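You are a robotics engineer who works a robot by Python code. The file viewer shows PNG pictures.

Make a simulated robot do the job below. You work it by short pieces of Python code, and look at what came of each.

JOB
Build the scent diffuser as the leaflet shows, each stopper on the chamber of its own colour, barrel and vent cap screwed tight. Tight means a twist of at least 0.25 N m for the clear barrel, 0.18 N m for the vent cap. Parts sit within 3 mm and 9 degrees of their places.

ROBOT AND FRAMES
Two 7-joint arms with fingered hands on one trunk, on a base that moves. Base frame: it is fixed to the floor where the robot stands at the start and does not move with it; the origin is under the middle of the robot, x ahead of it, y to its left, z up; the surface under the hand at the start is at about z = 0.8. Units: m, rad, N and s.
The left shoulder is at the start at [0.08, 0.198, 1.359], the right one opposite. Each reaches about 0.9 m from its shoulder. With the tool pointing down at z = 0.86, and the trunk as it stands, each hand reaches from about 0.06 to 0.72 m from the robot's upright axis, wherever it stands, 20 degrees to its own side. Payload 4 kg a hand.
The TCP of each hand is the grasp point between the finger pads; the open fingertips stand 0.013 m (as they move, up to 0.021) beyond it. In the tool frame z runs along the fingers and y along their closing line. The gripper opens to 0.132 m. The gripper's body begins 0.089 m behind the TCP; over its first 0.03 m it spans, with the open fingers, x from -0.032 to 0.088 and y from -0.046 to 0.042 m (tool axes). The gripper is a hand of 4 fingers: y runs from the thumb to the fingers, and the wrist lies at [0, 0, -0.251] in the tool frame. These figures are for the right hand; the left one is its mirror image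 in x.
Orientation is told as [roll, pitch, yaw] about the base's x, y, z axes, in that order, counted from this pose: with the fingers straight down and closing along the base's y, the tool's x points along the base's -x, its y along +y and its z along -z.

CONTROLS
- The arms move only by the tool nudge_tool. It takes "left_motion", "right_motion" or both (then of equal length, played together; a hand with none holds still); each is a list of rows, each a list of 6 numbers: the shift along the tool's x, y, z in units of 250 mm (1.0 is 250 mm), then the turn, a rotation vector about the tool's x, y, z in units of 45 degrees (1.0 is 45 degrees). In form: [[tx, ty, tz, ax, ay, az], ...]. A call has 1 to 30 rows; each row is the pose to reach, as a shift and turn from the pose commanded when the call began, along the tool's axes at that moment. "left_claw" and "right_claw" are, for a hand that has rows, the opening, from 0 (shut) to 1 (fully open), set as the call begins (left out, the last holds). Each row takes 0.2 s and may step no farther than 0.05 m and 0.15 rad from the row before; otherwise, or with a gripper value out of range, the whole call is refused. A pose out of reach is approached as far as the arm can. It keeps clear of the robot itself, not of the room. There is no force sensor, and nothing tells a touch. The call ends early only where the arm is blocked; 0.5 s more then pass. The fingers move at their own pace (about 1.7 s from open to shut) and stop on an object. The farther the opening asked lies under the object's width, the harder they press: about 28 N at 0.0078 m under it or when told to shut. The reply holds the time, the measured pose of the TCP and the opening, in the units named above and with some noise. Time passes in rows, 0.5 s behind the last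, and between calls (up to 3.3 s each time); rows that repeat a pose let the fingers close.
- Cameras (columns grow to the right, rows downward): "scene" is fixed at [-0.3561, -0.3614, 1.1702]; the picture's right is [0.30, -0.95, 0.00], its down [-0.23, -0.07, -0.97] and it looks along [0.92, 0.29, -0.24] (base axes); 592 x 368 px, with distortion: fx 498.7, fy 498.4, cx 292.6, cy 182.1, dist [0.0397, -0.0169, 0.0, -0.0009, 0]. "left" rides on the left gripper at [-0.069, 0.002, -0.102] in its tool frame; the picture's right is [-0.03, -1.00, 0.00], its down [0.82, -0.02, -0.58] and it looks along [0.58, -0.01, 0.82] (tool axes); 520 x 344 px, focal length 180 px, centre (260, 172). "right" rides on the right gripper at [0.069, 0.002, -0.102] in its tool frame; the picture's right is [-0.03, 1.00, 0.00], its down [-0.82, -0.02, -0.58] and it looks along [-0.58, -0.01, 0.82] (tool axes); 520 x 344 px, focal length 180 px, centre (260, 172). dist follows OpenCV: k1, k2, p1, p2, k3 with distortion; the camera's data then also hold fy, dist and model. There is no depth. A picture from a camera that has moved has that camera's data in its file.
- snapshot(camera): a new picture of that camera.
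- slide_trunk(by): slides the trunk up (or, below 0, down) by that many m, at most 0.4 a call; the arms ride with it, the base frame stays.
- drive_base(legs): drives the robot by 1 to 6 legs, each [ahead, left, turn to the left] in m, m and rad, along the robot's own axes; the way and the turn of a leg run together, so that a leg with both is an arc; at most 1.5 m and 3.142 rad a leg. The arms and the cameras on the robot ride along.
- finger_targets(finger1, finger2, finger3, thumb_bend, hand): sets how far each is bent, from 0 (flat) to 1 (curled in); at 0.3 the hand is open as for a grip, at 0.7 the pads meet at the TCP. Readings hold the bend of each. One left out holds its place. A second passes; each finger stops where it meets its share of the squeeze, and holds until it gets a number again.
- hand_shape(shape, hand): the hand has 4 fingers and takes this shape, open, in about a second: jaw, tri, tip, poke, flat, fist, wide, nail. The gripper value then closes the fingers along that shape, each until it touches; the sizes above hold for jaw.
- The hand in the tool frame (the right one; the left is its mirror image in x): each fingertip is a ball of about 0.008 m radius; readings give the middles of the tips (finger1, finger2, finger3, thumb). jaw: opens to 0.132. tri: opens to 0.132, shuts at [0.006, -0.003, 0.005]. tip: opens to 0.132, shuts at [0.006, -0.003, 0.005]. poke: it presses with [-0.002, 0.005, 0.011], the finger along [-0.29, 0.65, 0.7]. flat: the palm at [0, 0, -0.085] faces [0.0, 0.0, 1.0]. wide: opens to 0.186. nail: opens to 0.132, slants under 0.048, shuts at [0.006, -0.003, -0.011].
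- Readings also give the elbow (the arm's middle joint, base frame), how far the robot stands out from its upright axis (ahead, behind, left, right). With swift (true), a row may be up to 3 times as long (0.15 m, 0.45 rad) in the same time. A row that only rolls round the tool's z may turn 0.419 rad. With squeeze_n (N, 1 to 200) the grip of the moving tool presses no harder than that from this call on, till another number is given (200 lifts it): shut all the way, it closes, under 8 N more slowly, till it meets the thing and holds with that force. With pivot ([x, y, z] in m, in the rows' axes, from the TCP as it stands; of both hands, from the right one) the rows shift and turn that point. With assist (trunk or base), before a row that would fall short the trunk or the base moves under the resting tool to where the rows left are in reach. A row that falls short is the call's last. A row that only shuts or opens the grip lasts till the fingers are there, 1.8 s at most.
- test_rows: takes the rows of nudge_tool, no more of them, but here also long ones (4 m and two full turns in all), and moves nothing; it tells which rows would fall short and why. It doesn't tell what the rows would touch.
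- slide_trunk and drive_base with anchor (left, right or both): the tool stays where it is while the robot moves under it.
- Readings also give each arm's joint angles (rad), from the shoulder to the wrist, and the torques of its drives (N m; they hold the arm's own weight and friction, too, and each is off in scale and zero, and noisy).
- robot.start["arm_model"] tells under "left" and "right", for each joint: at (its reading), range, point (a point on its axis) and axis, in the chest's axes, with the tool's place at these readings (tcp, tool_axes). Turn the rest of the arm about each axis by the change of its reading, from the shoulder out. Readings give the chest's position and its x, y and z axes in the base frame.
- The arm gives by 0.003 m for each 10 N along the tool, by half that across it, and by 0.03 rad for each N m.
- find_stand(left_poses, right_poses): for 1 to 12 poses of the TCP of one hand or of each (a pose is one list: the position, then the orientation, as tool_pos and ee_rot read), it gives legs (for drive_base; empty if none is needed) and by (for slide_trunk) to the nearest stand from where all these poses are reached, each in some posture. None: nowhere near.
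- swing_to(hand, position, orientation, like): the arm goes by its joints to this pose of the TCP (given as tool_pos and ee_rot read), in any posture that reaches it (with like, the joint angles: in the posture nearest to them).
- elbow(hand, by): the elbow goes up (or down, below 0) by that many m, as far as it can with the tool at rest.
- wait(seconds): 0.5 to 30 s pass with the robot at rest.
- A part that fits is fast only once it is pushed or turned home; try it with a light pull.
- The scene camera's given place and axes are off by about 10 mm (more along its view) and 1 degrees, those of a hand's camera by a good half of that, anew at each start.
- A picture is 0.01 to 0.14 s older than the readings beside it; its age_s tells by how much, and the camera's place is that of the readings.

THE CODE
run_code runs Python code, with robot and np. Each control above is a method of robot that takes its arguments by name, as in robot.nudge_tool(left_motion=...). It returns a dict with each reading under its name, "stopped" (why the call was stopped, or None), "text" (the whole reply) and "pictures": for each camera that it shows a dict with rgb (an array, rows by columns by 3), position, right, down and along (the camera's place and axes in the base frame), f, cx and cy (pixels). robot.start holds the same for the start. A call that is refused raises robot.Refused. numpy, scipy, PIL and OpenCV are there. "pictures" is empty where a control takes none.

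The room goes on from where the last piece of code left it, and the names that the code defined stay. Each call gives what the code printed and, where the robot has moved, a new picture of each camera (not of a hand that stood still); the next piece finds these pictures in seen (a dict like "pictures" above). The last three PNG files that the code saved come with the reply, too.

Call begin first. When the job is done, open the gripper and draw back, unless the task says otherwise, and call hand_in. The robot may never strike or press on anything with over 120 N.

Request:
begin()

```text
The code runs in /workdir/runs/start0.
clock: 0.0
left_tool_pos: [0.3219, 0.5123, 1.0179]
left_ee_rot: [-0.001, 0.0, 0.001]
left_grip_width: 0.132
left_shape: jaw
left_bend: [0.3, 0.3, 0.3, 0.3]
left_fingertips: [[-0.0179, 0.0742, 0.005], [0.0184, 0.0744, 0.0051], [0.0172, -0.0742, 0.005], [-0.0176, -0.0739, 0.0049]]
left_joint angles: [0.918, -0.342, 1.445, 0.956, 1.847, 2.861, 2.501]
left_joint torques: [-0.04, 9.27, 12.02, 6.85, 0.2, 0.25, 0.01]
left_elbow: [0.1433, 0.2846, 1.156]
right_tool_pos: [0.4104, -0.4154, 1.0173]
right_ee_rot: [0.001, 0.001, 0.0]
right_grip_width: 0.1318
right_shape: jaw
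right_bend: [0.3, 0.3, 0.3, 0.3]
right_fingertips: [[0.0174, 0.0742, 0.0053], [-0.0179, 0.0744, 0.0054], [-0.0177, -0.0741, 0.0045], [0.0184, -0.0746, 0.0054]]
right_joint angles: [0.585, -0.351, 1.464, 0.939, 1.88, 2.826, -0.276]
right_joint torques: [0.54, 9.32, 13.37, 6.7, 0.1, -0.02, -0.05]
right_elbow: [0.1705, -0.2616, 1.1581]
trunk travel left (down, up): [-0.768, 0.072]
robot x, y, heading: [0.0007, 0.0005, 0.0]
stands out: [0.467, 0.275, 0.596, 0.499]
chest position: [0.0018, 0.0004, 1.3575]
chest axes: [[1.0, 0.0, -0.0014], [0.0, 1.0, -0.0002], [0.0014, 0.0002, 1.0]]
at 0 s; pictures: scene, right, left
```

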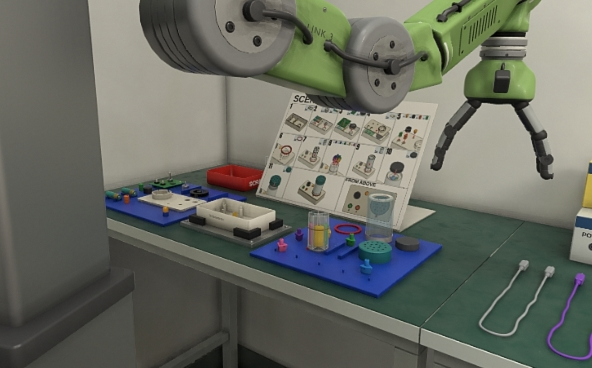

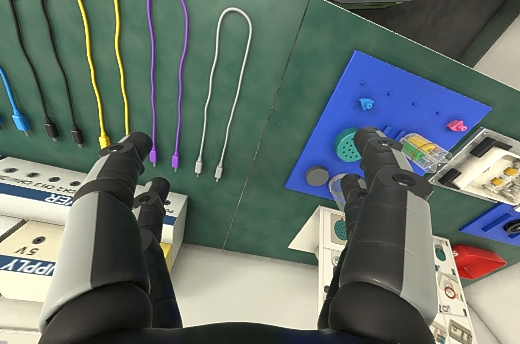

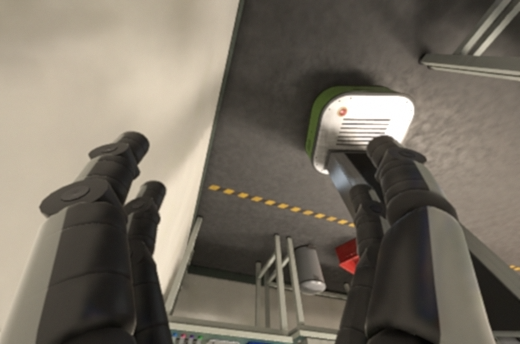

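```python
from PIL import Image
import cv2
print(robot.start.keys())
print(robot.start['arm_model'])
P=robot.start['pictures']
for k,v in P.items():
    print(k,{a:b for a,b in v.items() if a!='rgb'})
def save(img,name,box=None,s=3):
    if box is not None:
        img=img[box[1]:box[3],box[0]:box[2]]
    im=Image.fromarray(img).resize((int(img.shape[1]*s),int(img.shape[0]*s)),Image.LANCZOS)
    im.save(name)
save(P['scene']['rgb'],'a.png',(90,80,450,310),4)
save(P['right']['rgb'],'b.png',None,3)
```

```text
dict_keys(['stopped', 'text', 'clock', 'left_tool_pos', 'left_ee_rot', 'left_grip_width', 'left_shape', 'left_bend', 'left_fingertips', 'left_joint angles', 'left_joint torques', 'left_elbow', 'right_tool_pos', 'right_ee_rot', 'right_grip_width', 'right_shape', 'right_bend', 'right_fingertips', 'right_joint angles', 'right_joint torques', 'right_elbow', 'trunk travel left (down, up)', 'robot x, y, heading', 'stands out', 'chest position', 'chest axes', 'pictures', 'arm_model'])
{'left': {'at': [0.91717, -0.34139, 1.44583, 0.95644, 1.84743, 2.86007, 2.50071], 'range': [[-1.8675, 1.8675], [-1.15192, 2.16421], [-0.45379, 1.65806], [0.03491, 2.56563], [-2.86234, 2.86234], [-2.86234, 2.86234], [-3.00197, 3.00197]], 'point': [[0.0779, 0.1972, 0.1003], [0.078, 0.1972, 0.0003], [0.0441, 0.1526, -0.158], [0.1452, 0.2846, -0.2012], [0.2079, 0.3664, -0.1869], [0.319, 0.5117, -0.089], [0.3192, 0.5118, -0.159]], 'axis': [[-0.0014, -0.0002, 1.0], [0.7939, -0.6081, 0.001], [0.7939, -0.6081, 0.001], [0.7939, -0.6081, 0.001], [-0.5358, -0.7003, -0.4716], [-0.6952, -0.518, 0.4984], [-0.0022, -0.0004, 1.0]], 'slides': [False, False, False, False, False, False, False], 'tcp': [0.3196, 0.5119, -0.3404], 'tool_axes': [[-1.0, -0.0001, -0.0022], [-0.0001, 1.0, 0.0004], [0.0022, 0.0004, -1.0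]]}, 'right': {'at': [0.58469, -0.35081, 1.46485, 0.93811, 1.8792, 2.82569, -0.27629], 'range': [[-1.8675, 1.8675], [-1.15192, 2.16421], [-0.45379, 1.65806], [0.03491, 2.56563], [-2.86234, 2.86234], [-2.86234, 2.86234], [-3.00197, 3.00197]], 'point': [[0.0779, -0.1978, 0.1003], [0.078, -0.1978, 0.0002], [0.0301, -0.1659, -0.1576], [0.1691, -0.2579, -0.1991], [0.2552, -0.3149, -0.1857], [0.4084, -0.4164, -0.0895], [0.4085, -0.4164, -0.1595]], 'axis': [[0.0014, 0.0002, -1.0], [-0.5519, -0.8339, -0.001], [-0.5519, -0.8339, -0.001], [-0.5519, -0.8339, -0.001], [0.7384, -0.4893, 0.464], [0.834, -0.2363, -0.4986], [0.0019, 0.0001, -1.0]], 'slides': [False, False, False, False, False, False, False], 'tcp': [0.4089, -0.4164, -0.3408], 'tool_axes': [[-1.0, 0.0, -0.0019], [0.0, 1.0, 0.0001], [0.0019, 0.0001, -1.0]]}}
scene {'position': array([-0.3561, -0.3614,  1.1702]), 'right': array([ 0.3039, -0.9527,  0.    ]), 'down': array([-0.2309, -0.0737, -0.9702]), 'along': array([ 0.9243,  0.2948, -0.2424]), 'f': 498.7, 'cx': 292.6, 'cy': 182.1, 'fy': 498.4, 'dist': array([ 0.0397, -0.0169,  0.    , -0.0009,  0.    ]), 'model': 'radial', 'age_s': 0.051}
right {'position': array([ 0.3422, -0.4129,  1.1177]), 'right': array([ 2.540e-02,  9.997e-01, -9.000e-04]), 'down': array([ 0.8162, -0.0203,  0.5773]), 'along': array([ 0.5771, -0.0154, -0.8165]), 'f': 180.4, 'cx': 260.0, 'cy': 172.0, 'age_s': 0.042}
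left {'position': array([0.3914, 0.515 , 1.1188]), 'right': array([ 2.620e-02, -9.997e-01, -6.000e-04]), 'down': array([-0.8152, -0.0217,  0.5787]), 'along': array([-0.5786, -0.0147, -0.8155]), 'f': 180.4, 'cx': 260.0, 'cy': 172.0, 'age_s': 0.023}
at 0 s; pictures: a.png, b.png
```

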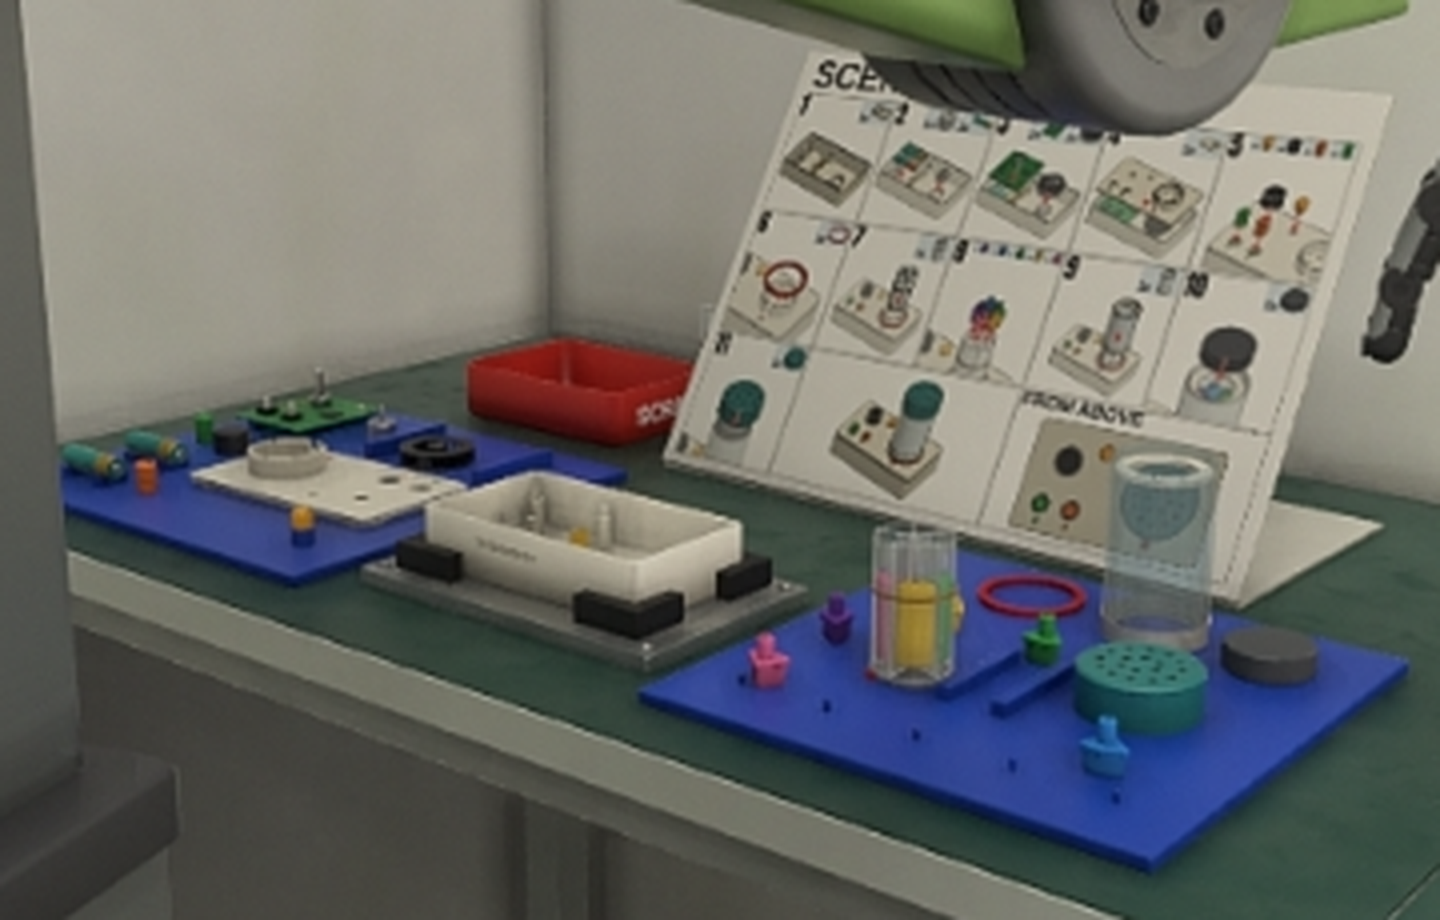

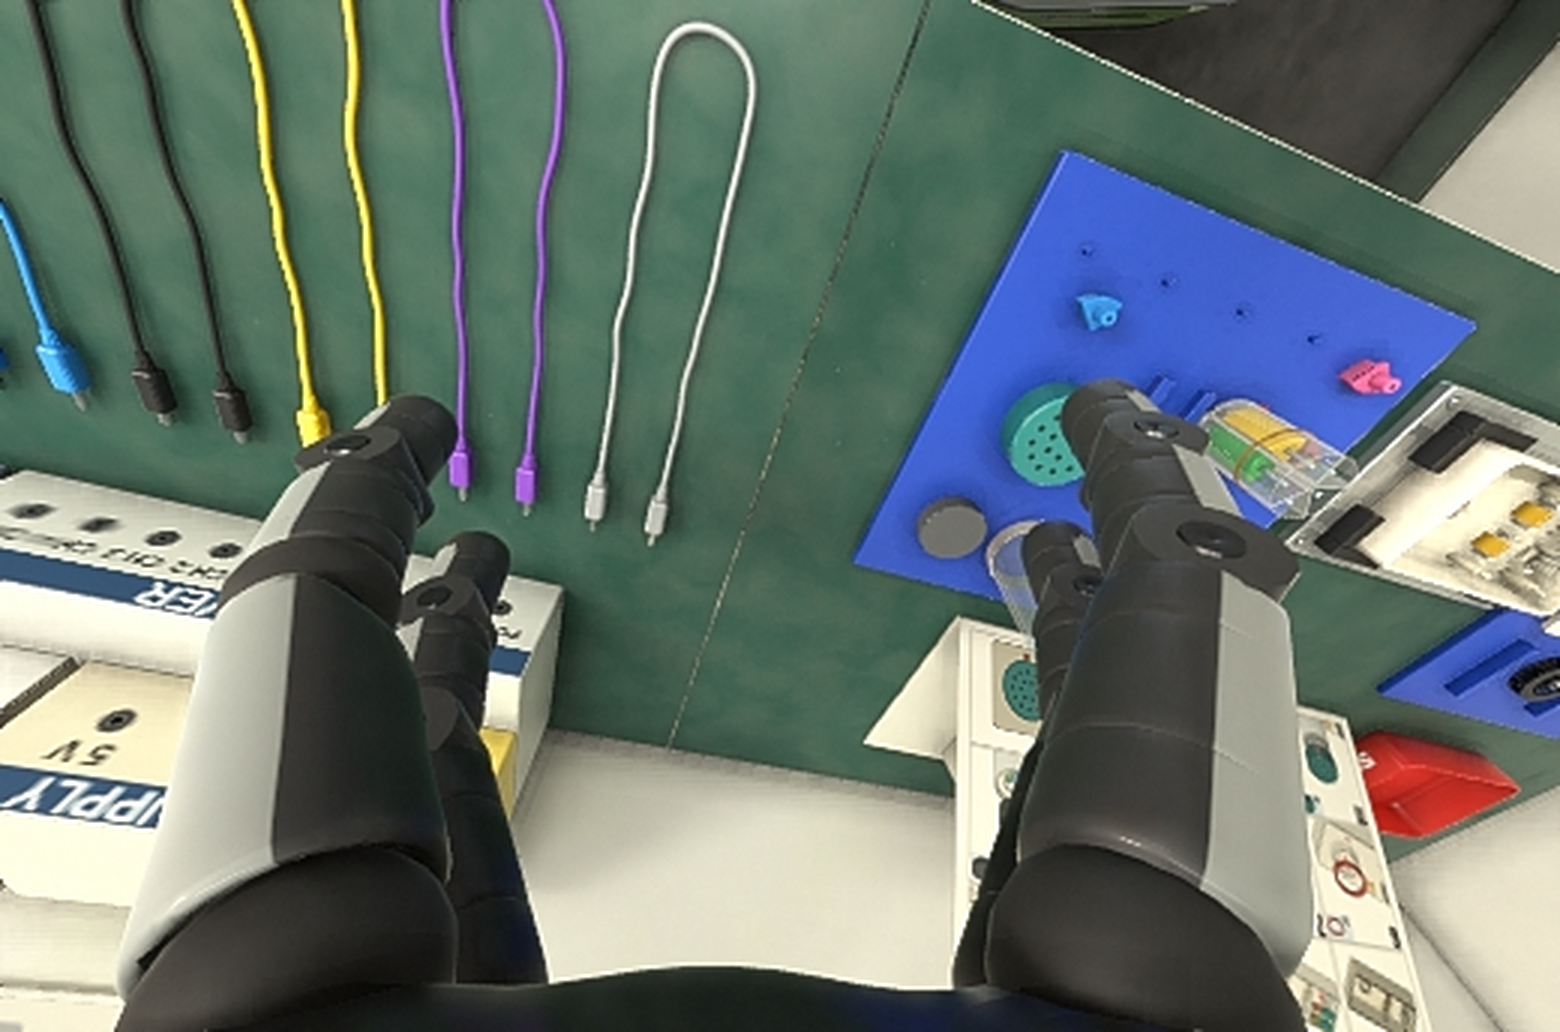

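```python
from scipy.spatial.transform import Rotation as Rot
R0=np.diag([-1.,1,-1])
def Rof(rpy): return Rot.from_euler('xyz',rpy).as_matrix()@R0
def rpyof(R): return Rot.from_matrix(R@R0.T).as_euler('xyz')
def ray(c,u,v):
    if 'dist' in c and c.get('dist') is not None:
        K=np.array([[c['f'],0,c['cx']],[0,c.get('fy',c['f']),c['cy']],[0,0,1]])
        p=cv2.undistortPoints(np.array([[[u,v]]],float),K,np.array(c['dist']))[0,0]
    else:
        p=[(u-c['cx'])/c['f'],(v-c['cy'])/c['f']]
    d=np.array(c['along'])+p[0]*np.array(c['right'])+p[1]*np.array(c['down'])
    return np.array(c['position']),d/np.linalg.norm(d)
def onz(c,u,v,z):
    o,d=ray(c,u,v); return o+d*(z-o[2])/d[2]
def proj(c,p):
    q=np.array(p)-c['position']
    x,y,z=q@c['right'],q@c['down'],q@c['along']
    x=x/z;y=y/z
    if 'dist' in c and c.get('dist') is not None:
        k1,k2,p1,p2,k3=c['dist']; r2=x*x+y*y; k=1+k1*r2+k2*r2*r2+k3*r2**3
        x,y=x*k+2*p1*x*y+p2*(r2+2*x*x), y*k+p1*(r2+2*y*y)+2*p2*x*y
    return np.stack([c['cx']+c['f']*x,c['cy']+c.get('fy',c['f'])*y],-1)
def tri(obs):
    A=np.zeros((3,3));b=np.zeros(3)
    for c,u,v in obs:
        o,d=ray(c,u,v);M=np.eye(3)-np.outer(d,d);A+=M;b+=M@o
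    p=np.linalg.solve(A,b)
    return p,[np.round(proj(c,p)-[u,v],1) for c,u,v in obs]
np.set_printoptions(precision=4,suppress=True,linewidth=160)
S=P['scene']
def sp(x,y): return (90+x/4,80+y/4)
for n,(x,y) in dict(matR1=(1150,865),matR2=(640,697),matR3=(1408,665),fix1=(648,665),fix2=(362,575),fix3=(808,590),matL1=(295,582),matL2=(628,472),leaf1=(665,468),leaf2=(1240,608),scrap=(610,442),edge=(70,550),edge2=(1030,915),corner=(550,340)).items():
    print(n,onz(S,*sp(x,y),0.8))
print(tri([(S,*sp(1150,860)),(P['right'],1065/3,152/3)]))
print(tri([(S,*sp(640,692)),(P['right'],1477/3,325/3)]))
print(tri([(S,*sp(1408,662)),(P['right'],855/3,562/3)]))
```

```text
matR1 [ 0.3805 -0.2687  0.8   ]
matR2 [ 0.4807 -0.0079  0.8   ]
matR3 [ 0.6384 -0.3606  0.8   ]
fix1 [0.521  0.0044 0.8   ]
fix2 [0.6024 0.2137 0.8   ]
fix3 [ 0.6545 -0.0377  0.8   ]
matL1 [0.5802 0.2435 0.8   ]
matL2 [0.8482 0.1526 0.8   ]
leaf1 [0.8651 0.1324 0.8   ]
leaf2 [ 0.6983 -0.2713  0.8   ]
scrap [0.9171 0.1955 0.8   ]
edge [0.5916 0.4019 0.8   ]
edge2 [ 0.3256 -0.2314  0.8   ]
corner [1.2238 0.3848 0.8   ]
(array([ 0.3531, -0.276 ,  0.8139]), [array([2.5, 1.5]), array([3.3, 0.3])])
(array([ 0.4386, -0.0285,  0.8171]), [array([1.5, 2.3]), array([4.2, 0.9])])
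(array([ 0.5985, -0.3628,  0.8158]), [array([1.2, 0.4]), array([1.1, 0.2])])
at 0 s; pictures: none, as the robot has not moved
```

```python
import pickle,os
last=robot.start
CMD={h:(np.array(last[h+'_tool_pos']),Rof(last[h+'_ee_rot'])) for h in('left','right')}
def meas(h,r=None):
    r=r or last
    return np.array(r[h+'_tool_pos']),Rof(r[h+'_ee_rot'])
def upd(r):
    global last
    last=r
    if r.get('stopped'): print('STOPPED:',r['stopped'])
    return r
def resync(h): CMD[h]=meas(h)
def rowof(h,p,R):
    p0,Rr=CMD[h]
    return list(Rr.T@(np.array(p)-p0)/0.25)+list(Rot.from_matrix(Rr.T@R).as_rotvec()/(np.pi/4))
def interp(p0,Ra,p1,Rb,step=0.04,astep=0.12,nmin=1):
    rv=Rot.from_matrix(Ra.T@Rb).as_rotvec()
    n=int(max(nmin,np.ceil(np.linalg.norm(p1-p0)/step),np.ceil(np.linalg.norm(rv)/astep)))
    return [(p0+(p1-p0)*k/n,Ra@Rot.from_rotvec(rv*k/n).as_matrix()) for k in range(1,n+1)]
def play(h,poses,claw=None,**kw):
    r=None
    for i in range(0,len(poses),30):
        ch=poses[i:i+30]
        a={h+'_motion':[rowof(h,p,R) for p,R in ch]}
        if claw is not None and i==0: a[h+'_claw']=claw
        r=upd(robot.nudge_tool(**a,**kw))
        CMD[h]=(np.array(ch[-1][0]),ch[-1][1])
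        if r.get('stopped'):
            print(r['text'][-600:]); resync(h); break
    return r
def err(h):
    p,R=meas(h); return (p-CMD[h][0])*1000, np.degrees(Rot.from_matrix(R@CMD[h][1].T).as_rotvec())
def go(h,p=None,R=None,claw=None,step=0.04,astep=0.12,hold=0,quiet=False,**kw):
    p0,Ra=CMD[h]
    p=p0 if p is None else np.array(p,float); R=Ra if R is None else R
    ps=interp(p0,Ra,p,R,step,astep); ps+= [ps[-1]]*hold
    r=play(h,ps,claw,**kw)
    if not quiet: st(h)
    return r
def test(h,poses):
    r=robot.test_rows(**{h+'_motion':[rowof(h,p,R) for p,R in poses]}); print(r['text']); return r
def st(h):
    e=err(h)
    print(h,'pos',np.array(last[h+'_tool_pos']),'rpy',np.round(np.degrees(last[h+'_ee_rot']),1),'w',last[h+'_grip_width'],'err mm',np.round(e[0],1),'deg',np.round(e[1],1),'q',np.round(last[h+'_joint angles'],2))
def Rd(roll=0,pitch=0,yaw=0): return Rof(np.radians([roll,pitch,yaw]))
PIC={}
def snap(cam,name=None):
    r=upd(robot.snapshot(camera=cam)); c=r['pictures'][cam]
    if cam!='scene': c['tcp']=meas(cam,r); c['cmd']=CMD[cam]
    if name: PIC[name]=c
    return c
test('right',[(np.array([0.5,-0.1,1.03]),Rd(0,-25,-19))])
r=go('right',[0.5,-0.1,1.03],Rd(0,-25,-19))
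print(r['text']); print(r['pictures'].keys())
c=snap('right','a1'); save(c['rgb'],'a.png',None,3)
```

```text
every row is in reach
right fingertips at the last pose, as now bent (base frame): [[0.511, -0.026, 1.017], [0.542, -0.037, 1.033], [0.494, -0.177, 1.033], [0.463, -0.166, 1.017]]
right pos [ 0.5013 -0.098   1.0294] rpy [ -0.3 -24.9 -18.9] w 0.1318 err mm [ 1.3  2.  -0.6] deg [-0.3  0.2 -0.1] q [-0.39 -0.33  1.05  1.52  1.91  2.43  1.22]
clock: 2.4
left_tool_pos: [0.3233, 0.5128, 1.0167]
left_ee_rot: [-0.001, 0.002, 0.001]
left_grip_width: 0.132
left_shape: jaw
left_bend: [0.3, 0.3, 0.3, 0.3]
left_fingertips: [[-0.0179, 0.0742, 0.005], [0.0184, 0.0744, 0.0051], [0.0172, -0.0742, 0.005], [-0.0176, -0.0739, 0.0049]]
left_joint angles: [0.916, -0.342, 1.449, 0.955, 1.847, 2.861, 2.501]
left_joint torques: [0.09, 9.01, 12.81, 6.75, 0.17, 0.32, 0.03]
left_elbow: [0.1433, 0.2846, 1.156]
right_tool_pos: [0.5013, -0.098, 1.0294]
right_ee_rot: [-0.006, -0.434, -0.33]
right_grip_width: 0.1318
right_shape: jaw
right_bend: [0.3, 0.3, 0.3, 0.3]
right_fingertips: [[0.0174, 0.0742, 0.0053], [-0.0179, 0.0744, 0.0054], [-0.0177, -0.0741, 0.0045], [0.0184, -0.0746, 0.0054]]
right_joint angles: [-0.394, -0.33, 1.054, 1.517, 1.909, 2.426, 1.222]
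right_joint torques: [0.21, 8.2, 12.0, 5.79, -0.24, -0.4, -0.05]
right_elbow: [0.1574, -0.1652, 1.0955]
right joints allow a turn about the tool's z of: [2.094, -4.538]
trunk travel left (down, up): [-0.768, 0.072]
robot x, y, heading: [0.0007, 0.0005, 0.0]
stands out: [0.555, 0.275, 0.596, 0.29]
chest position: [0.0029, 0.0021, 1.3589]
chest axes: [[1.0, 0.0, -0.0016], [0.0, 1.0, -0.0012], [0.0016, 0.0012, 1.0]]
dict_keys([])
Traceback (most recent call last):
  File "code3", line 56, in <module>
    c=snap('right','a1'); save(c['rgb'],'a.png',None,3)
  File "code3", line 50, in snap
    if cam!='scene': c['tcp']=meas(cam,r); c['cmd']=CMD[cam]
                              ~~~~^^^^^^^
  File "code3", line 7, in meas
    return np.array(r[h+'_tool_pos']),Rof(r[h+'_ee_rot'])
                    ~^^^^^^^^^^^^^^^
KeyError: 'right_tool_pos'
at 2 s; pictures: scene, right
```

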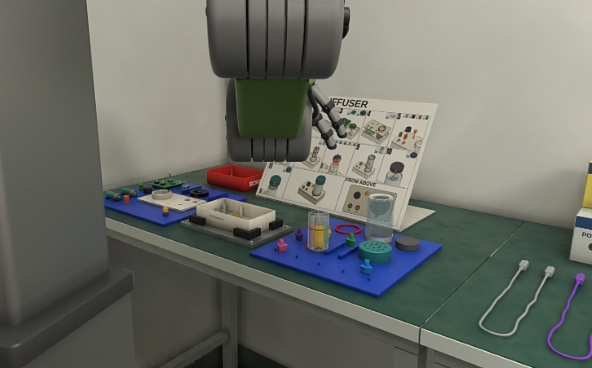

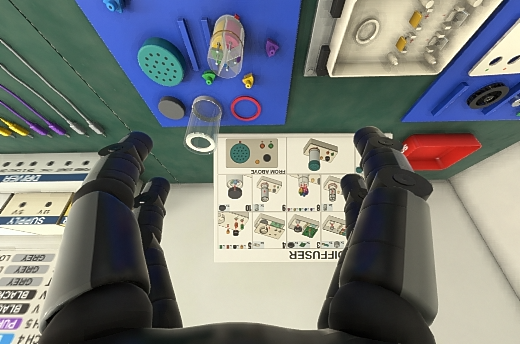

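```python
print(last.keys()); print(last['text'])
lastm=r
def upd(r):
    global last
    if 'right_tool_pos' in r: last=r
    if r.get('stopped'): print('STOPPED:',r['stopped'])
    return r
last=r
def snap(cam,name=None):
    r=robot.snapshot(camera=cam); c=r['pictures'][cam]
    if cam!='scene': c['tcp']=meas(cam); c['cmd']=CMD[cam]
    if name: PIC[name]=c
    return c
c=snap('right','a1'); save(c['rgb'],'a.png',None,3)
print({a:b for a,b in c.items() if a!='rgb'})
c=snap('right'); print({a:b for a,b in c.items() if a!='rgb'})
PIC['s0']=P['scene'];PIC['r0']=P['right']
print(tri([(S,437.5,103.5),(c,214,263)]))
print(tri([(S,400,231.5),(c,213,133)]))
print(tri([(S,256,196),(c,392,133)]))
```

```text
dict_keys(['stopped', 'text', 'taken', 'pictures'])
taken
{'position': array([ 0.4015, -0.0617,  1.0926]), 'right': array([0.3476, 0.9376, 0.0062]), 'down': array([ 0.4646, -0.1779,  0.8675]), 'along': array([ 0.8145, -0.2987, -0.4974]), 'f': 180.4, 'cx': 260.0, 'cy': 172.0, 'age_s': 0.02, 'tcp': (array([ 0.5013, -0.098 ,  1.0294]), array([[-0.8583,  0.3264,  0.3959],
       [ 0.294 ,  0.9452, -0.1419],
       [-0.4205, -0.0054, -0.9073]])), 'cmd': (array([ 0.5 , -0.1 ,  1.03]), array([[-0.8569,  0.3256,  0.3996],
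       [ 0.2951,  0.9455, -0.1376],
       [-0.4226,  0.    , -0.9063]]))}
{'position': array([ 0.4015, -0.0617,  1.0926]), 'right': array([0.3476, 0.9376, 0.0062]), 'down': array([ 0.4646, -0.1779,  0.8675]), 'along': array([ 0.8145, -0.2987, -0.4974]), 'f': 180.4, 'cx': 260.0, 'cy': 172.0, 'age_s': 0.02, 'tcp': (array([ 0.5013, -0.098 ,  1.0294]), array([[-0.8583,  0.3264,  0.3959],
       [ 0.294 ,  0.9452, -0.1419],
       [-0.4205, -0.0054, -0.9073]])), 'cmd': (array([ 0.5 , -0.1 ,  1.03]), array([[-0.8569,  0.3256,  0.3996],
       [ 0.2951,  0.9455, -0.1376],
       [-0.4226,  0.    , -0.9063]]))}
(array([ 0.8086, -0.3276,  1.0684]), [array([-0. ,  0.9]), array([-0. ,  0.9])])
(array([ 0.6602, -0.2723,  0.8116]), [array([-1.1,  1.2]), array([-0.7,  1.4])])
(array([0.777 , 0.1004, 0.8292]), [array([-1.1, -0.1]), array([-1.6,  0.5])])
at 2 s; pictures: a.png
```

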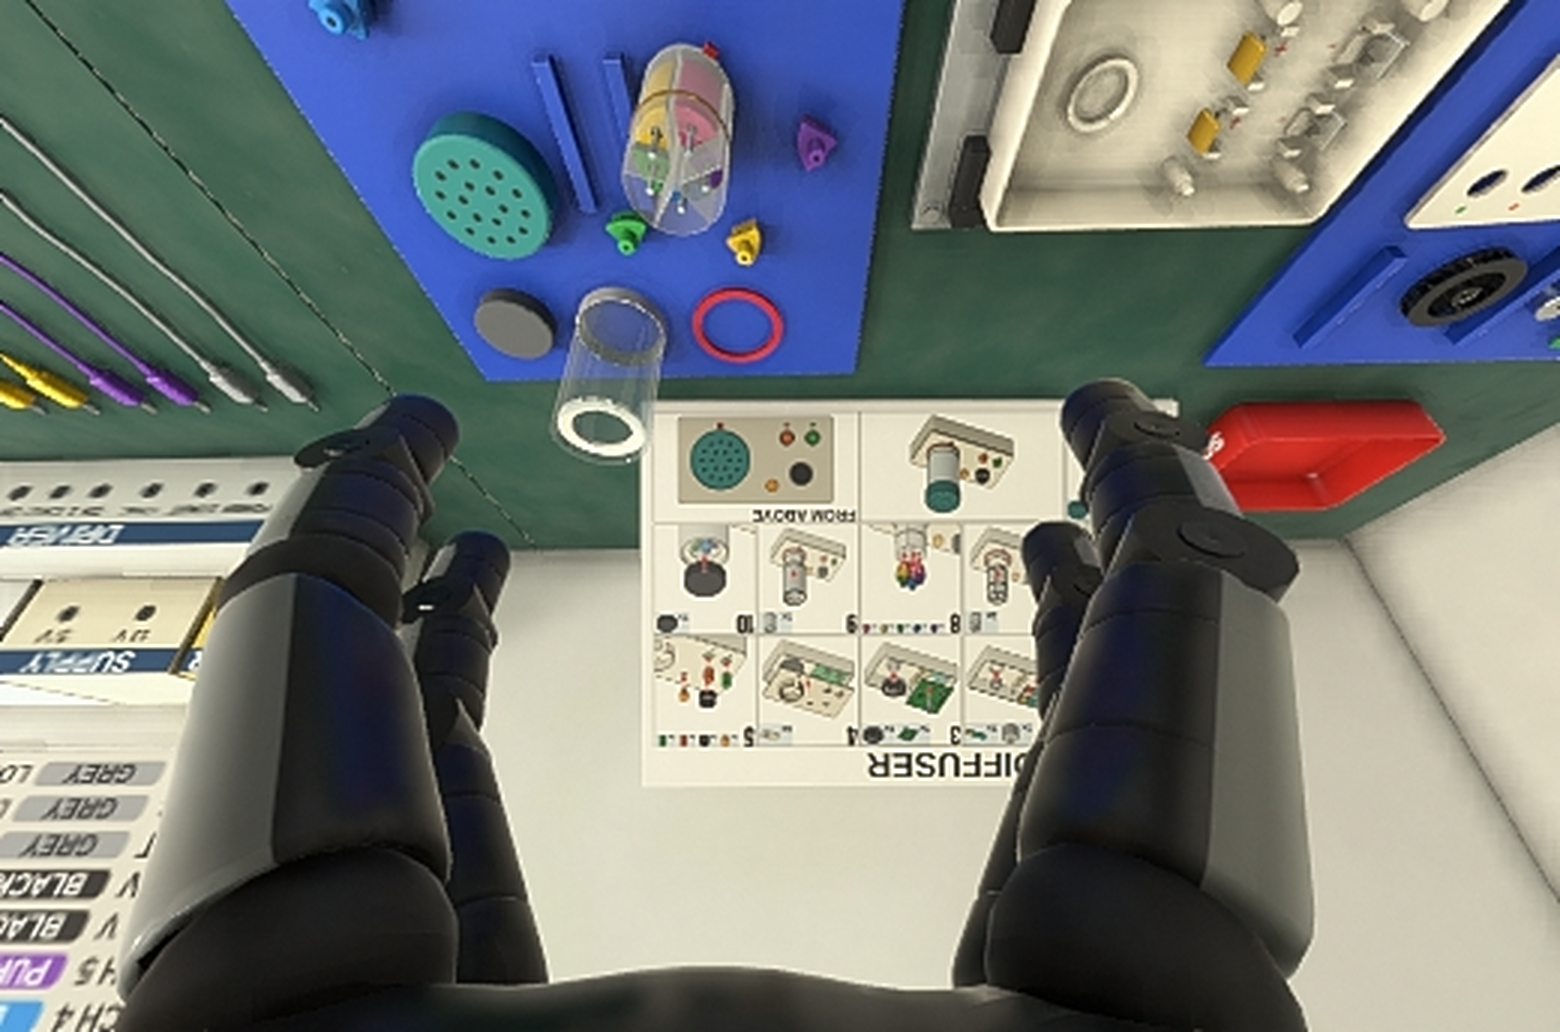

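```python
TH=np.radians(-19)
def B2W(u,v,z): return np.array([u*np.cos(TH)-v*np.sin(TH),u*np.sin(TH)+v*np.cos(TH),z])
def W2B(p): return np.array([p[0]*np.cos(TH)+p[1]*np.sin(TH),-p[0]*np.sin(TH)+p[1]*np.cos(TH),p[2]])
c=PIC['a1']
print('corner',W2B(onz(c,1345/3,540/3,0.812)),W2B(onz(S,*sp(550,340),0.812)))
L=P['left']
print('wall floor', [W2B(onz(L,u,v,0)) for u,v in[(243,2),(215,130),(200,200)]])
print('leaf',W2B(onz(c,213,133,0.812)),W2B(onz(c,392,133,0.812)))
print('mat',W2B(onz(c,487/3,380/3,0.815)),W2B(onz(c,857/3,372/3,0.815)),W2B(onz(c,1205/3,363/3,0.815)))
p1=B2W(0.36,0.42,1.10)
ps=interp(*CMD['left'],p1,Rd(0,0,-100))+interp(p1,Rd(0,0,-100),B2W(0.45,0.42,1.10),Rd(0,0,-199))
print(len(ps)); r=test('left',ps[:30])
```

```text
corner [0.9665 0.7085 0.812 ] [0.9913 0.7227 0.812 ]
wall floor [array([0.3211, 0.7422, 0.    ]), array([-0.3297,  0.7297,  0.    ]), array([-0.9963,  0.7144,  0.    ])]
leaf [ 0.7078 -0.0396  0.812 ] [0.7202 0.3684 0.812 ]
mat [ 0.6816 -0.1417  0.815 ] [0.6815 0.1218 0.815 ] [0.6801 0.3631 0.815 ]
30
left hand would fall short: row 5, 6, 7, 8, 9, 10, 11, 12, 13, 14, 15, 16, 17, 18, 19, 20, 21, 22, 23, 24, 28 (row 5: joint 3, 6 at its end (1 is at the shoulder); short by 0.011 m and 0.052 rad; another posture of the arm reaches the last pose; with assist the robot looks for a place from which the rows are in reach)
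left fingertips at the last pose, as now bent (base frame): [[0.52, 0.186, 1.094], [0.554, 0.174, 1.094], [0.603, 0.314, 1.094], [0.569, 0.326, 1.094]]
at 2 s; pictures: scene
```

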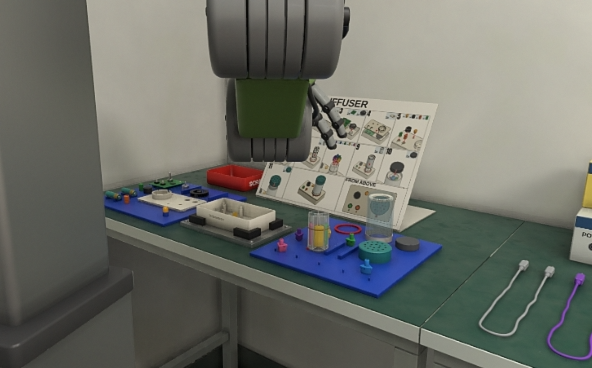

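```python
p1=B2W(0.36,0.50,1.0)
ps=interp(*CMD['left'],p1,Rd(0,0,-100))+interp(p1,Rd(0,0,-100),B2W(0.48,0.48,1.0),Rd(0,0,-199))
print(len(ps)); r=test('left',ps[:30])
if 'every row' in r['text']:
    play('left',ps); st('left')
    c=snap('left','l1'); save(c['rgb'][::-1,::-1],'a.png',None,3)
```

```text
30
left hand would fall short: row 28 (row 28: joint 6, 7 at its end (1 is at the shoulder); short by 0.005 m and 3.246 rad; another posture of the arm reaches the last pose; with assist the robot looks for a place from which the rows are in reach)
left fingertips at the last pose, as now bent (base frame): [[0.568, 0.233, 0.994], [0.602, 0.221, 0.994], [0.651, 0.361, 0.995], [0.617, 0.373, 0.995]]
at 2 s; pictures: scene
```

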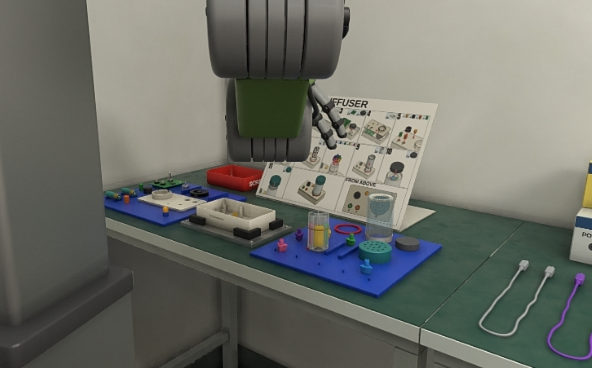

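```python
go('left',p1,Rd(0,0,-100))
go('left',B2W(0.48,0.48,1.0),Rd(0,0,-199))
c=snap('left','l1'); save(c['rgb'][::-1,::-1],'a.png',None,3)
print(last['text'])
```

```text
left pos [0.5035 0.3561 0.9985] rpy [ -0.1   0.2 -99.9] w 0.132 err mm [ 0.3  0.5 -1.5] deg [0.2 0.  0.1] q [ 0.35 -0.12  1.36  0.67  2.17  2.47  1.65]
left pos [0.6096 0.296  0.9991] rpy [  0.    0.2 160.7] w 0.132 err mm [-0.5 -1.6 -0.9] deg [-0.1 -0.2 -0.3] q [0.18 0.35 1.12 0.28 2.37 2.19 0.28]
clock: 10.1
left_tool_pos: [0.6096, 0.296, 0.9991]
left_ee_rot: [0.0, 0.003, 2.805]
left_grip_width: 0.132
left_shape: jaw
left_bend: [0.3, 0.3, 0.3, 0.3]
left_fingertips: [[-0.0179, 0.0742, 0.005], [0.0184, 0.0744, 0.0051], [0.0172, -0.0742, 0.005], [-0.0176, -0.0739, 0.0049]]
left_joint angles: [0.185, 0.351, 1.124, 0.284, 2.372, 2.189, 0.279]
left_joint torques: [0.32, 16.44, 12.19, 7.37, 0.17, 0.16, 0.07]
left_elbow: [0.3048, 0.2413, 1.2298]
right_tool_pos: [0.501, -0.0983, 1.0297]
right_ee_rot: [0.002, -0.436, -0.334]
right_grip_width: 0.1318
right_shape: jaw
right_bend: [0.3, 0.3, 0.3, 0.3]
right_fingertips: [[0.0174, 0.0742, 0.0053], [-0.0179, 0.0744, 0.0054], [-0.0177, -0.0741, 0.0045], [0.0184, -0.0746, 0.0054]]
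right_joint angles: [-0.394, -0.332, 1.018, 1.541, 1.939, 2.393, 1.253]
right_joint torques: [-0.18, 8.06, 12.09, 6.15, -0.14, -0.41, -0.01]
right_elbow: [0.1555, -0.1661, 1.1008]
left joints allow a turn about the tool's z of: [3.316, -3.142]
trunk travel left (down, up): [-0.777, 0.063]
robot x, y, heading: [0.0007, 0.0005, 0.0]
stands out: [0.669, 0.275, 0.384, 0.291]
chest position: [0.0038, 0.0015, 1.3671]
chest axes: [[1.0, 0.0, -0.0022], [0.0, 1.0, -0.0005], [0.0022, 0.0005, 1.0]]
at 10 s; pictures: scene, left, a.png
```

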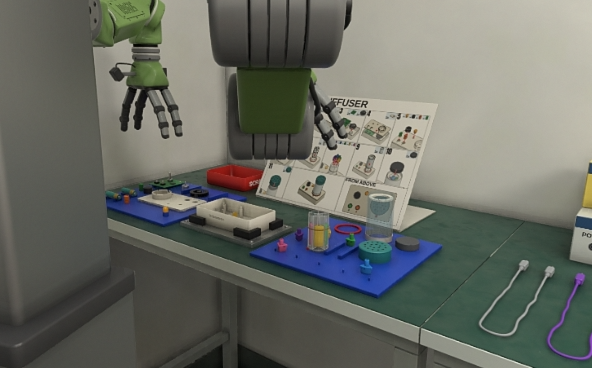

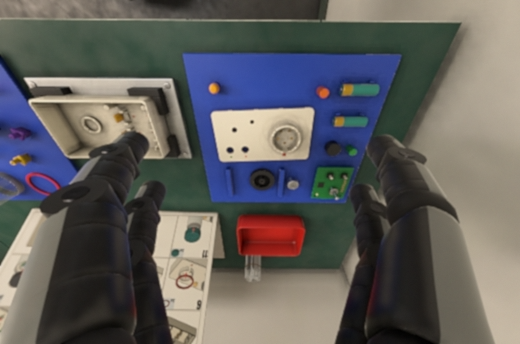

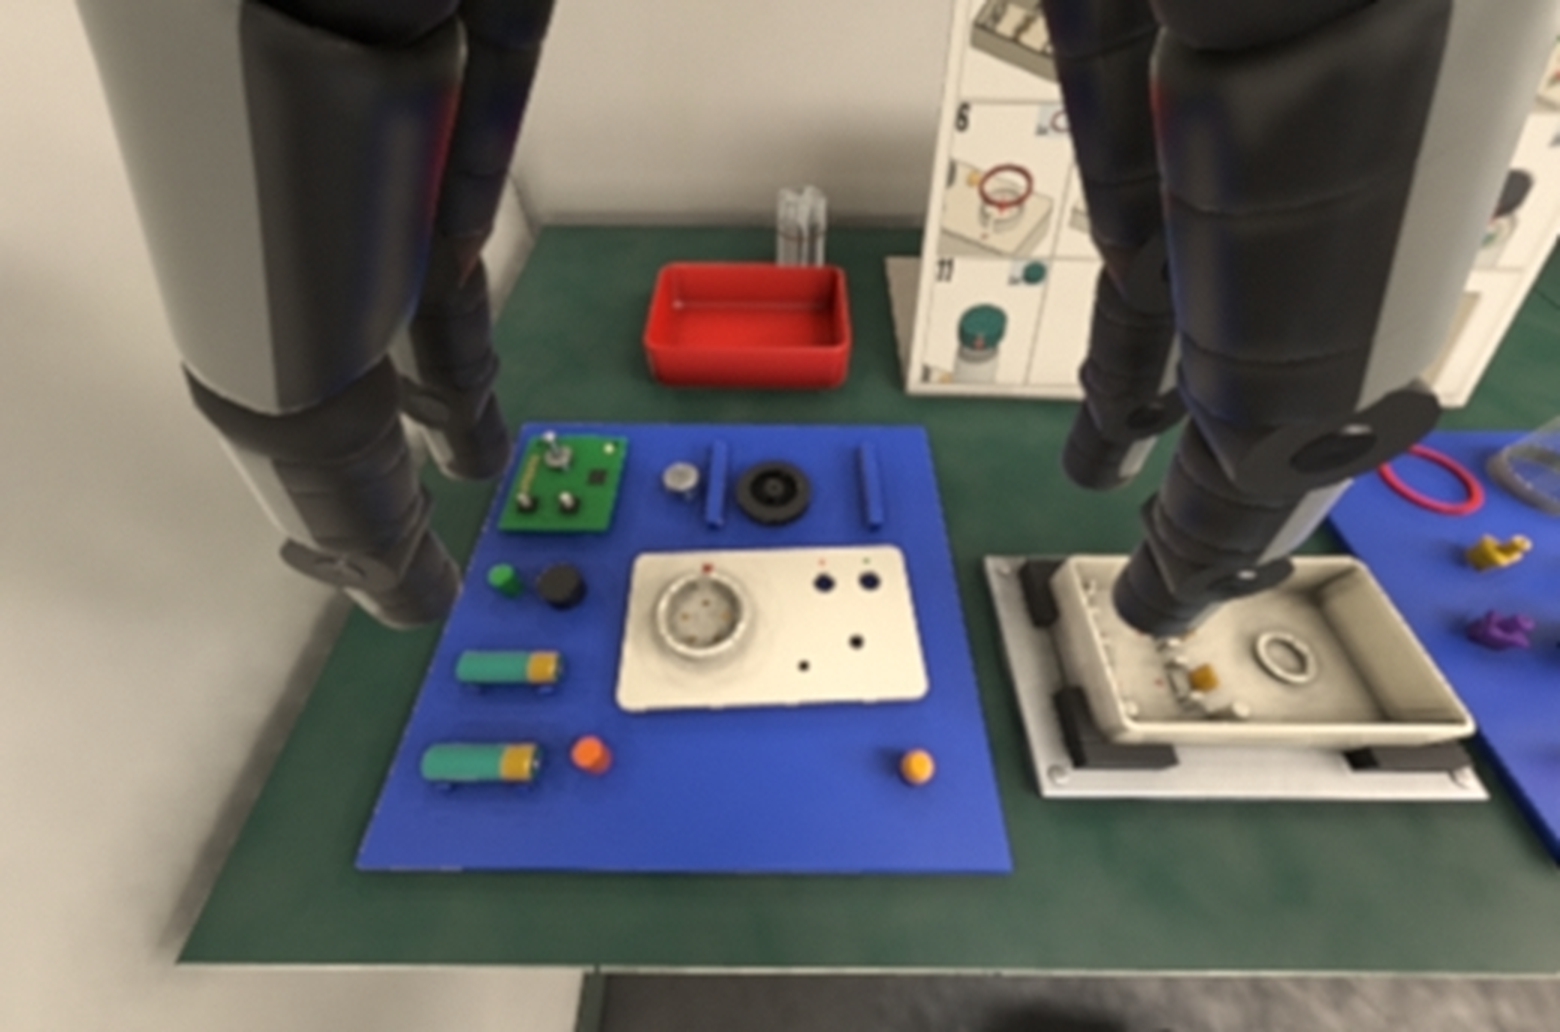

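```python
r=upd(robot.drive_base(legs=[[0,0,TH],[0.07,0.22,0]]))
print(r['text'])
resync('left');resync('right')
print(W2B([*r['robot x, y, heading'][:2],0]),W2B(CMD['left'][0]),W2B(CMD['right'][0]))
```

```text
clock: 13.6
left_tool_pos: [0.8175, 0.2623, 0.9983]
left_ee_rot: [-0.001, 0.0, 2.465]
left_grip_width: 0.132
left_shape: jaw
left_bend: [0.3, 0.3, 0.3, 0.3]
left_fingertips: [[-0.0179, 0.0742, 0.005], [0.0184, 0.0744, 0.0051], [0.0172, -0.0742, 0.005], [-0.0176, -0.0739, 0.0049]]
left_joint angles: [0.185, 0.351, 1.122, 0.286, 2.372, 2.187, 0.281]
left_joint torques: [-0.47, 16.47, 12.63, 7.4, 0.02, 0.36, -0.01]
left_elbow: [0.5072, 0.3084, 1.2323]
right_tool_pos: [0.5829, -0.0753, 1.0306]
right_ee_rot: [-0.001, -0.433, -0.674]
right_grip_width: 0.1318
right_shape: jaw
right_bend: [0.3, 0.3, 0.3, 0.3]
right_fingertips: [[0.0174, 0.0742, 0.0053], [-0.0179, 0.0744, 0.0054], [-0.0177, -0.0741, 0.0045], [0.0184, -0.0746, 0.0054]]
right_joint angles: [-0.394, -0.332, 1.018, 1.539, 1.937, 2.393, 1.253]
right_joint torques: [-0.25, 7.23, 12.03, 6.76, -0.28, -0.21, -0.02]
right_elbow: [0.2291, -0.0221, 1.1001]
trunk travel left (down, up): [-0.777, 0.063]
robot x, y, heading: [0.1452, 0.1876, -0.343]
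stands out: [0.67, 0.275, 0.385, 0.29]
chest position: [0.1469, 0.1868, 1.3681]
chest axes: [[0.9418, -0.336, -0.0029], [0.336, 0.9418, -0.0016], [0.0033, 0.0005, 1.0]]
[0.0762 0.2247 0.    ] [0.6876 0.5142 0.9983] [0.5757 0.1186 1.0306]
at 14 s; pictures: scene, right, left
```

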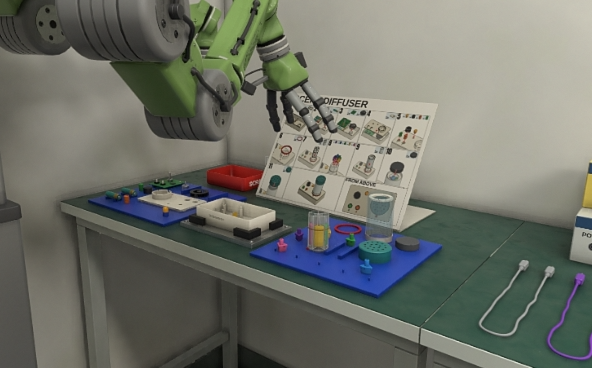

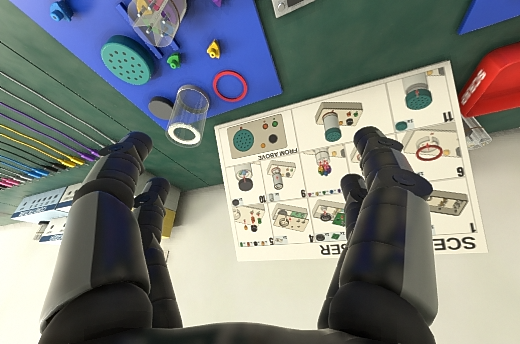

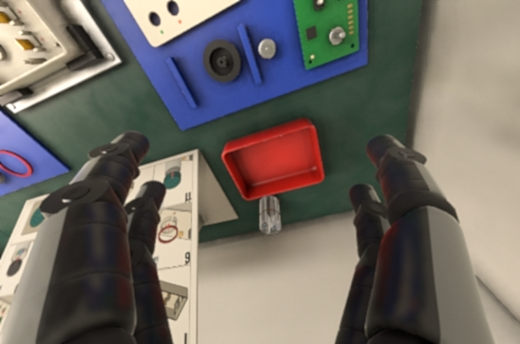

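```python
RB=Rot.from_euler('z',TH).as_matrix()
def Rb(roll=0,pitch=0,yaw=0): return RB@Rd(roll,pitch,yaw)
def gob(h,uvz=None,rpy=None,**kw):
    return go(h,None if uvz is None else B2W(*uvz),None if rpy is None else Rb(*rpy),**kw)
def st(h):
    e=err(h); p,R=meas(h)
    print(h,'uvz',W2B(p),'rpy',np.round(np.degrees(rpyof(RB.T@R)),1),'w',last[h+'_grip_width'],'err mm',np.round(RB.T@e[0],1),'deg',np.round(RB.T@e[1],1),'q',np.round(last[h+'_joint angles'],2))
c=snap('right','a2'); c1=PIC['a1']
for n,o in dict(RT=[(c,237,261),(c1,214,263),(S,437.5,103.5)],RB=[(c,215.5,125),(c1,213,133)],LB=[(c,450,61),(c1,392,133)]).items():
    p,e=tri(o);print(n,W2B(p),e)
gob('left',(0.42,0.50,1.0),(0,0,180))
gob('right',(0.62,0.16,1.05),(0,-45,0))
c=snap('right','a3'); save(c['rgb'][::-1,::-1],'a.png',None,3)
```

```text
RT [ 0.8673 -0.0474  1.0675] [array([0.6, 1.2]), array([-0.8,  0.4]), array([-0.3,  1.4])]
RB [ 0.7228 -0.0447  0.797 ] [array([-0.1,  0.5]), array([ 0.2, -0.4])]
LB [0.7421 0.3884 0.7929] [array([ 0.2, -0.2]), array([-0.1,  0.1])]
STOPPED: stopped in row 7 (left hand): the arm was blocked (arm near the robot's body); the commanded pose is now the measured one
-0.372, 1.14, 1.459, 1.936, 2.398, 1.248]
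right_joint torques: [-0.23, 8.62, 12.02, 6.03, -0.2, -0.21, -0.15]
right_elbow: [0.2341, -0.0242, 1.1008]
left joints allow a turn about the tool's z of: [3.142, -2.967]
trunk travel left (down, up): [-0.762, 0.078]
robot x, y, heading: [0.1451, 0.1875, -0.343]
stands out: [0.557, 0.275, 0.371, 0.293]
chest position: [0.1475, 0.1851, 1.3531]
chest axes: [[0.9418, -0.3361, -0.0032], [0.3361, 0.9418, -0.0007], [0.0032, -0.0004, 1.0]]
stopped in row 7 (left hand): the arm was blocked (arm near the robot's body); the commanded pose is now the measured one
left uvz [0.5103 0.5039 1.    ] rpy [ -0.2   0.9 173.6] w 0.132 err mm [0. 0. 0.] deg [0. 0. 0.] q [ 0.25 -0.63  1.64  0.99  2.07  2.62  0.14]
right uvz [0.6168 0.1572 1.0502] rpy [  0.  -45.2  -0.2] w 0.1318 err mm [-3.2 -2.8  0.2] deg [-0.  -0.2 -0.2] q [-0.45 -0.37  0.88  1.73  2.26  1.82  1.34]
at 18 s; pictures: scene, right, left, a.png
```

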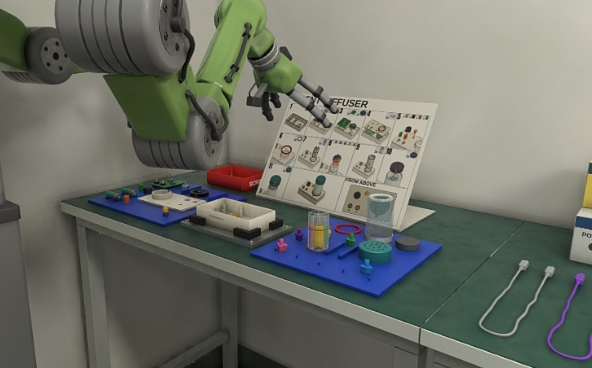

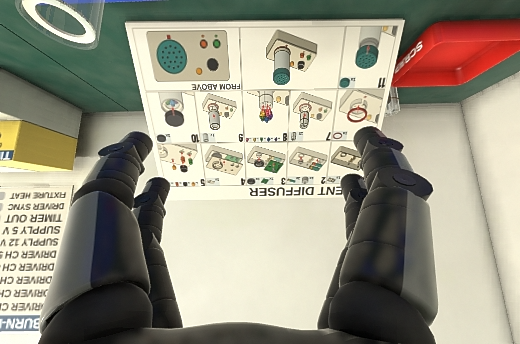

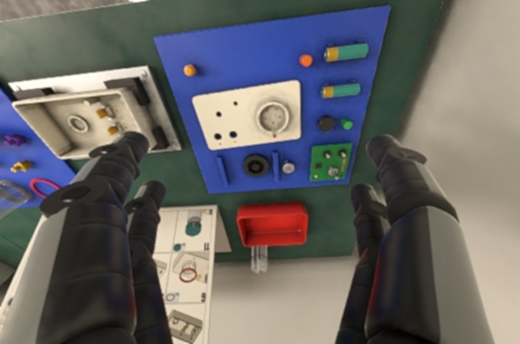

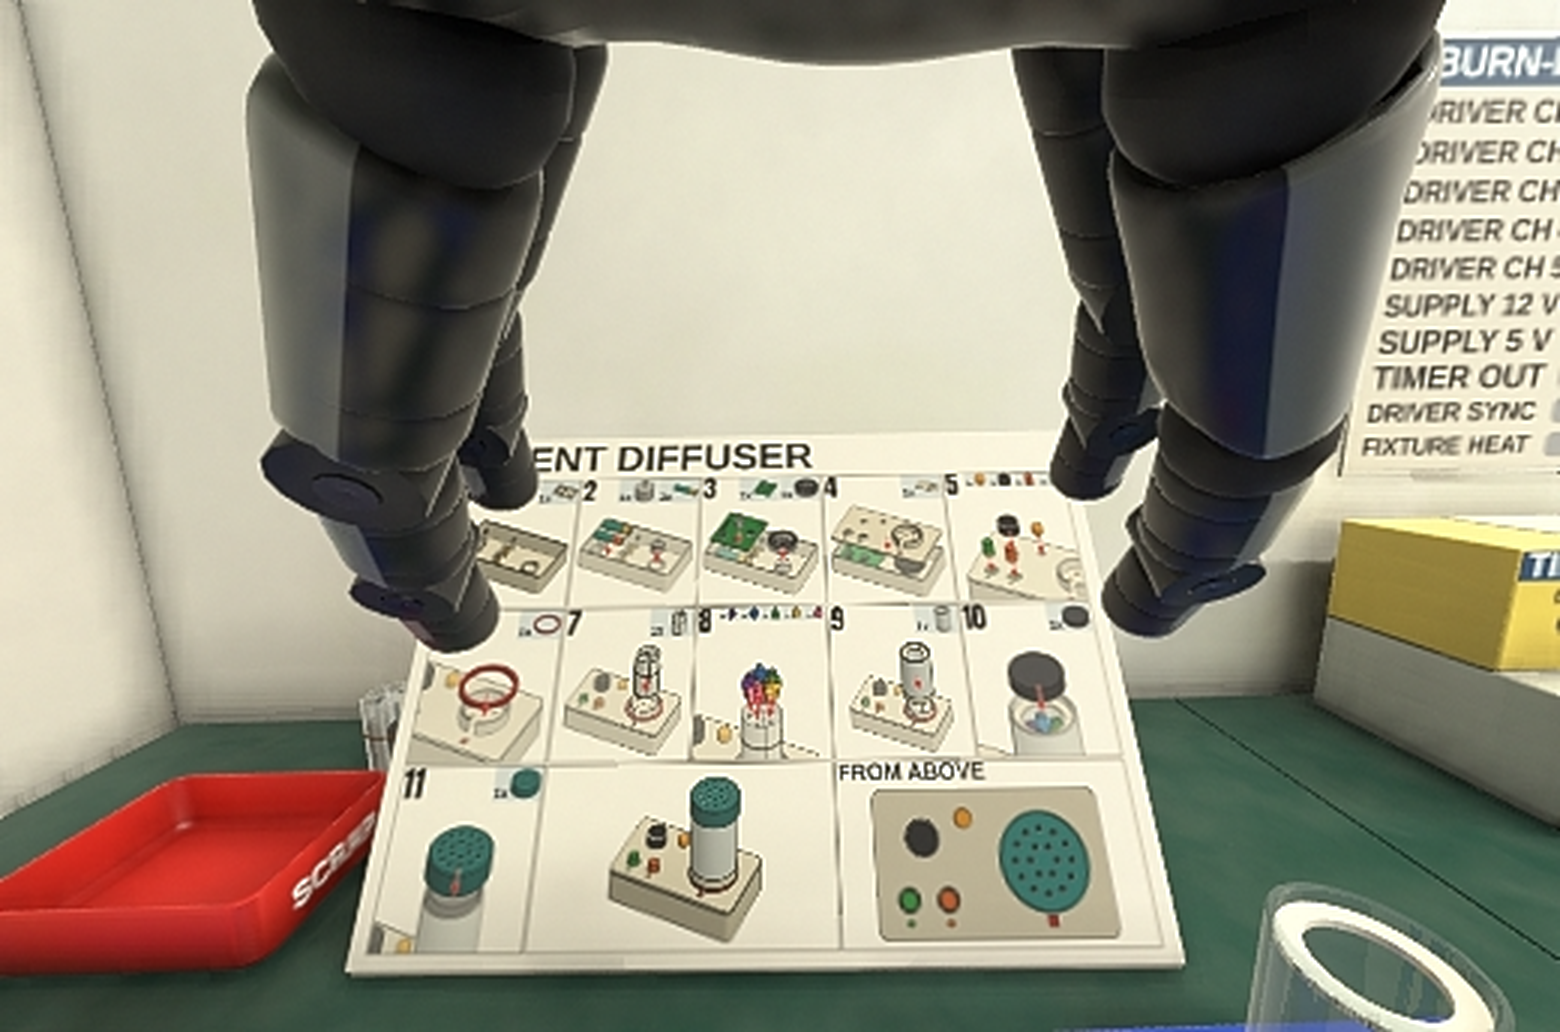

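```python
def fl(u,v,s=3): return (519-(u+0.5)/s+0.5,343-(v+0.5)/s+0.5)
c=PIC['a2'];c3=PIC['a3']
for n,o in dict(RT=[(c,237,261),(c1,214,263),(S,437.5,103.5)],RB=[(c,215.5,125),(c1,213,133),(c3,*fl(1185,967))],LB=[(c,450,61),(c1,392,133),(c3,*fl(347,975))],
   x1=[(c3,*fl(837,761)),(c1,860/3,522/3)],x2=[(c3,*fl(960,602)),(c1,757/3,634/3)],x3=[(c3,*fl(825,475)),(c1,862/3,747/3)]).items():
    p,e=tri(o);print(n,W2B(p),e)
```

```text
RT [ 0.8673 -0.0474  1.0675] [array([0.6, 1.2]), array([-0.8,  0.4]), array([-0.3,  1.4])]
RB [ 0.7218 -0.0444  0.7989] [array([-0.3,  0.8]), array([ 0.1, -0.1]), array([ 0.3, -1. ])]
LB [0.7378 0.3842 0.7968] [array([-0.5, -0.5]), array([-0.2,  0.1]), array([0.5, 0.5])]
x1 [0.761  0.1258 0.8927] [array([ 0.1, -0.5]), array([-0.1,  0.3])]
x2 [0.8046 0.046  0.9654] [array([ 0. , -0.5]), array([-0. ,  0.4])]
x3 [0.8357 0.1235 1.0415] [array([0. , 0.2]), array([-0. , -0.1])]
at 18 s; pictures: none, as the robot has not moved
```

```python
def warp(c,o,ex,ey,w,h,res,interp=cv2.INTER_CUBIC):
    xs=(np.arange(int(w/res))+0.5)*res; ys=(np.arange(int(h/res))+0.5)*res
    X,Y=np.meshgrid(xs,ys)
    Pw=o[None,None]+X[...,None]*ex+Y[...,None]*ey
    uv=proj(c,Pw).astype(np.float32)
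    return cv2.remap(c['rgb'],uv[...,0],uv[...,1],interp)
sl=np.array([np.sin(np.radians(28)),0,np.cos(np.radians(28))])
def leaf(c,v0,t0,w,h,res=0.00015):
    o=B2W(*(np.array([0.715,v0,0.80])+sl*t0))
    return warp(c,o,B2W(0,-1,0),-B2W(*sl),w,h,res,cv2.INTER_LANCZOS4)
tg=[(B2W(0.80,0.24,1.075),Rb(0,-60,0))]
r=test('right',tg)
if 'every row' in r['text']:
    go('right',*tg[0])
    c=snap('right','f1'); save(c['rgb'][::-1,::-1],'a.png',None,3)
    Image.fromarray(leaf(c,0.39,0.30,0.27,0.13)).save('b.png')
```

```text
every row is in reach
right fingertips at the last pose, as now bent (base frame): [[0.851, 0.037, 1.057], [0.868, 0.031, 1.089], [0.82, -0.109, 1.089], [0.803, -0.103, 1.057]]
right uvz [0.7958 0.2356 1.0756] rpy [ -0.2 -59.9  -0.1] w 0.1318 err mm [-4.2 -4.4  0.6] deg [-0.1  0.1 -0.3] q [-0.48  0.24  0.56  1.23  2.33  1.28  1.69]
at 19 s; pictures: scene, right, a.png, b.png
```

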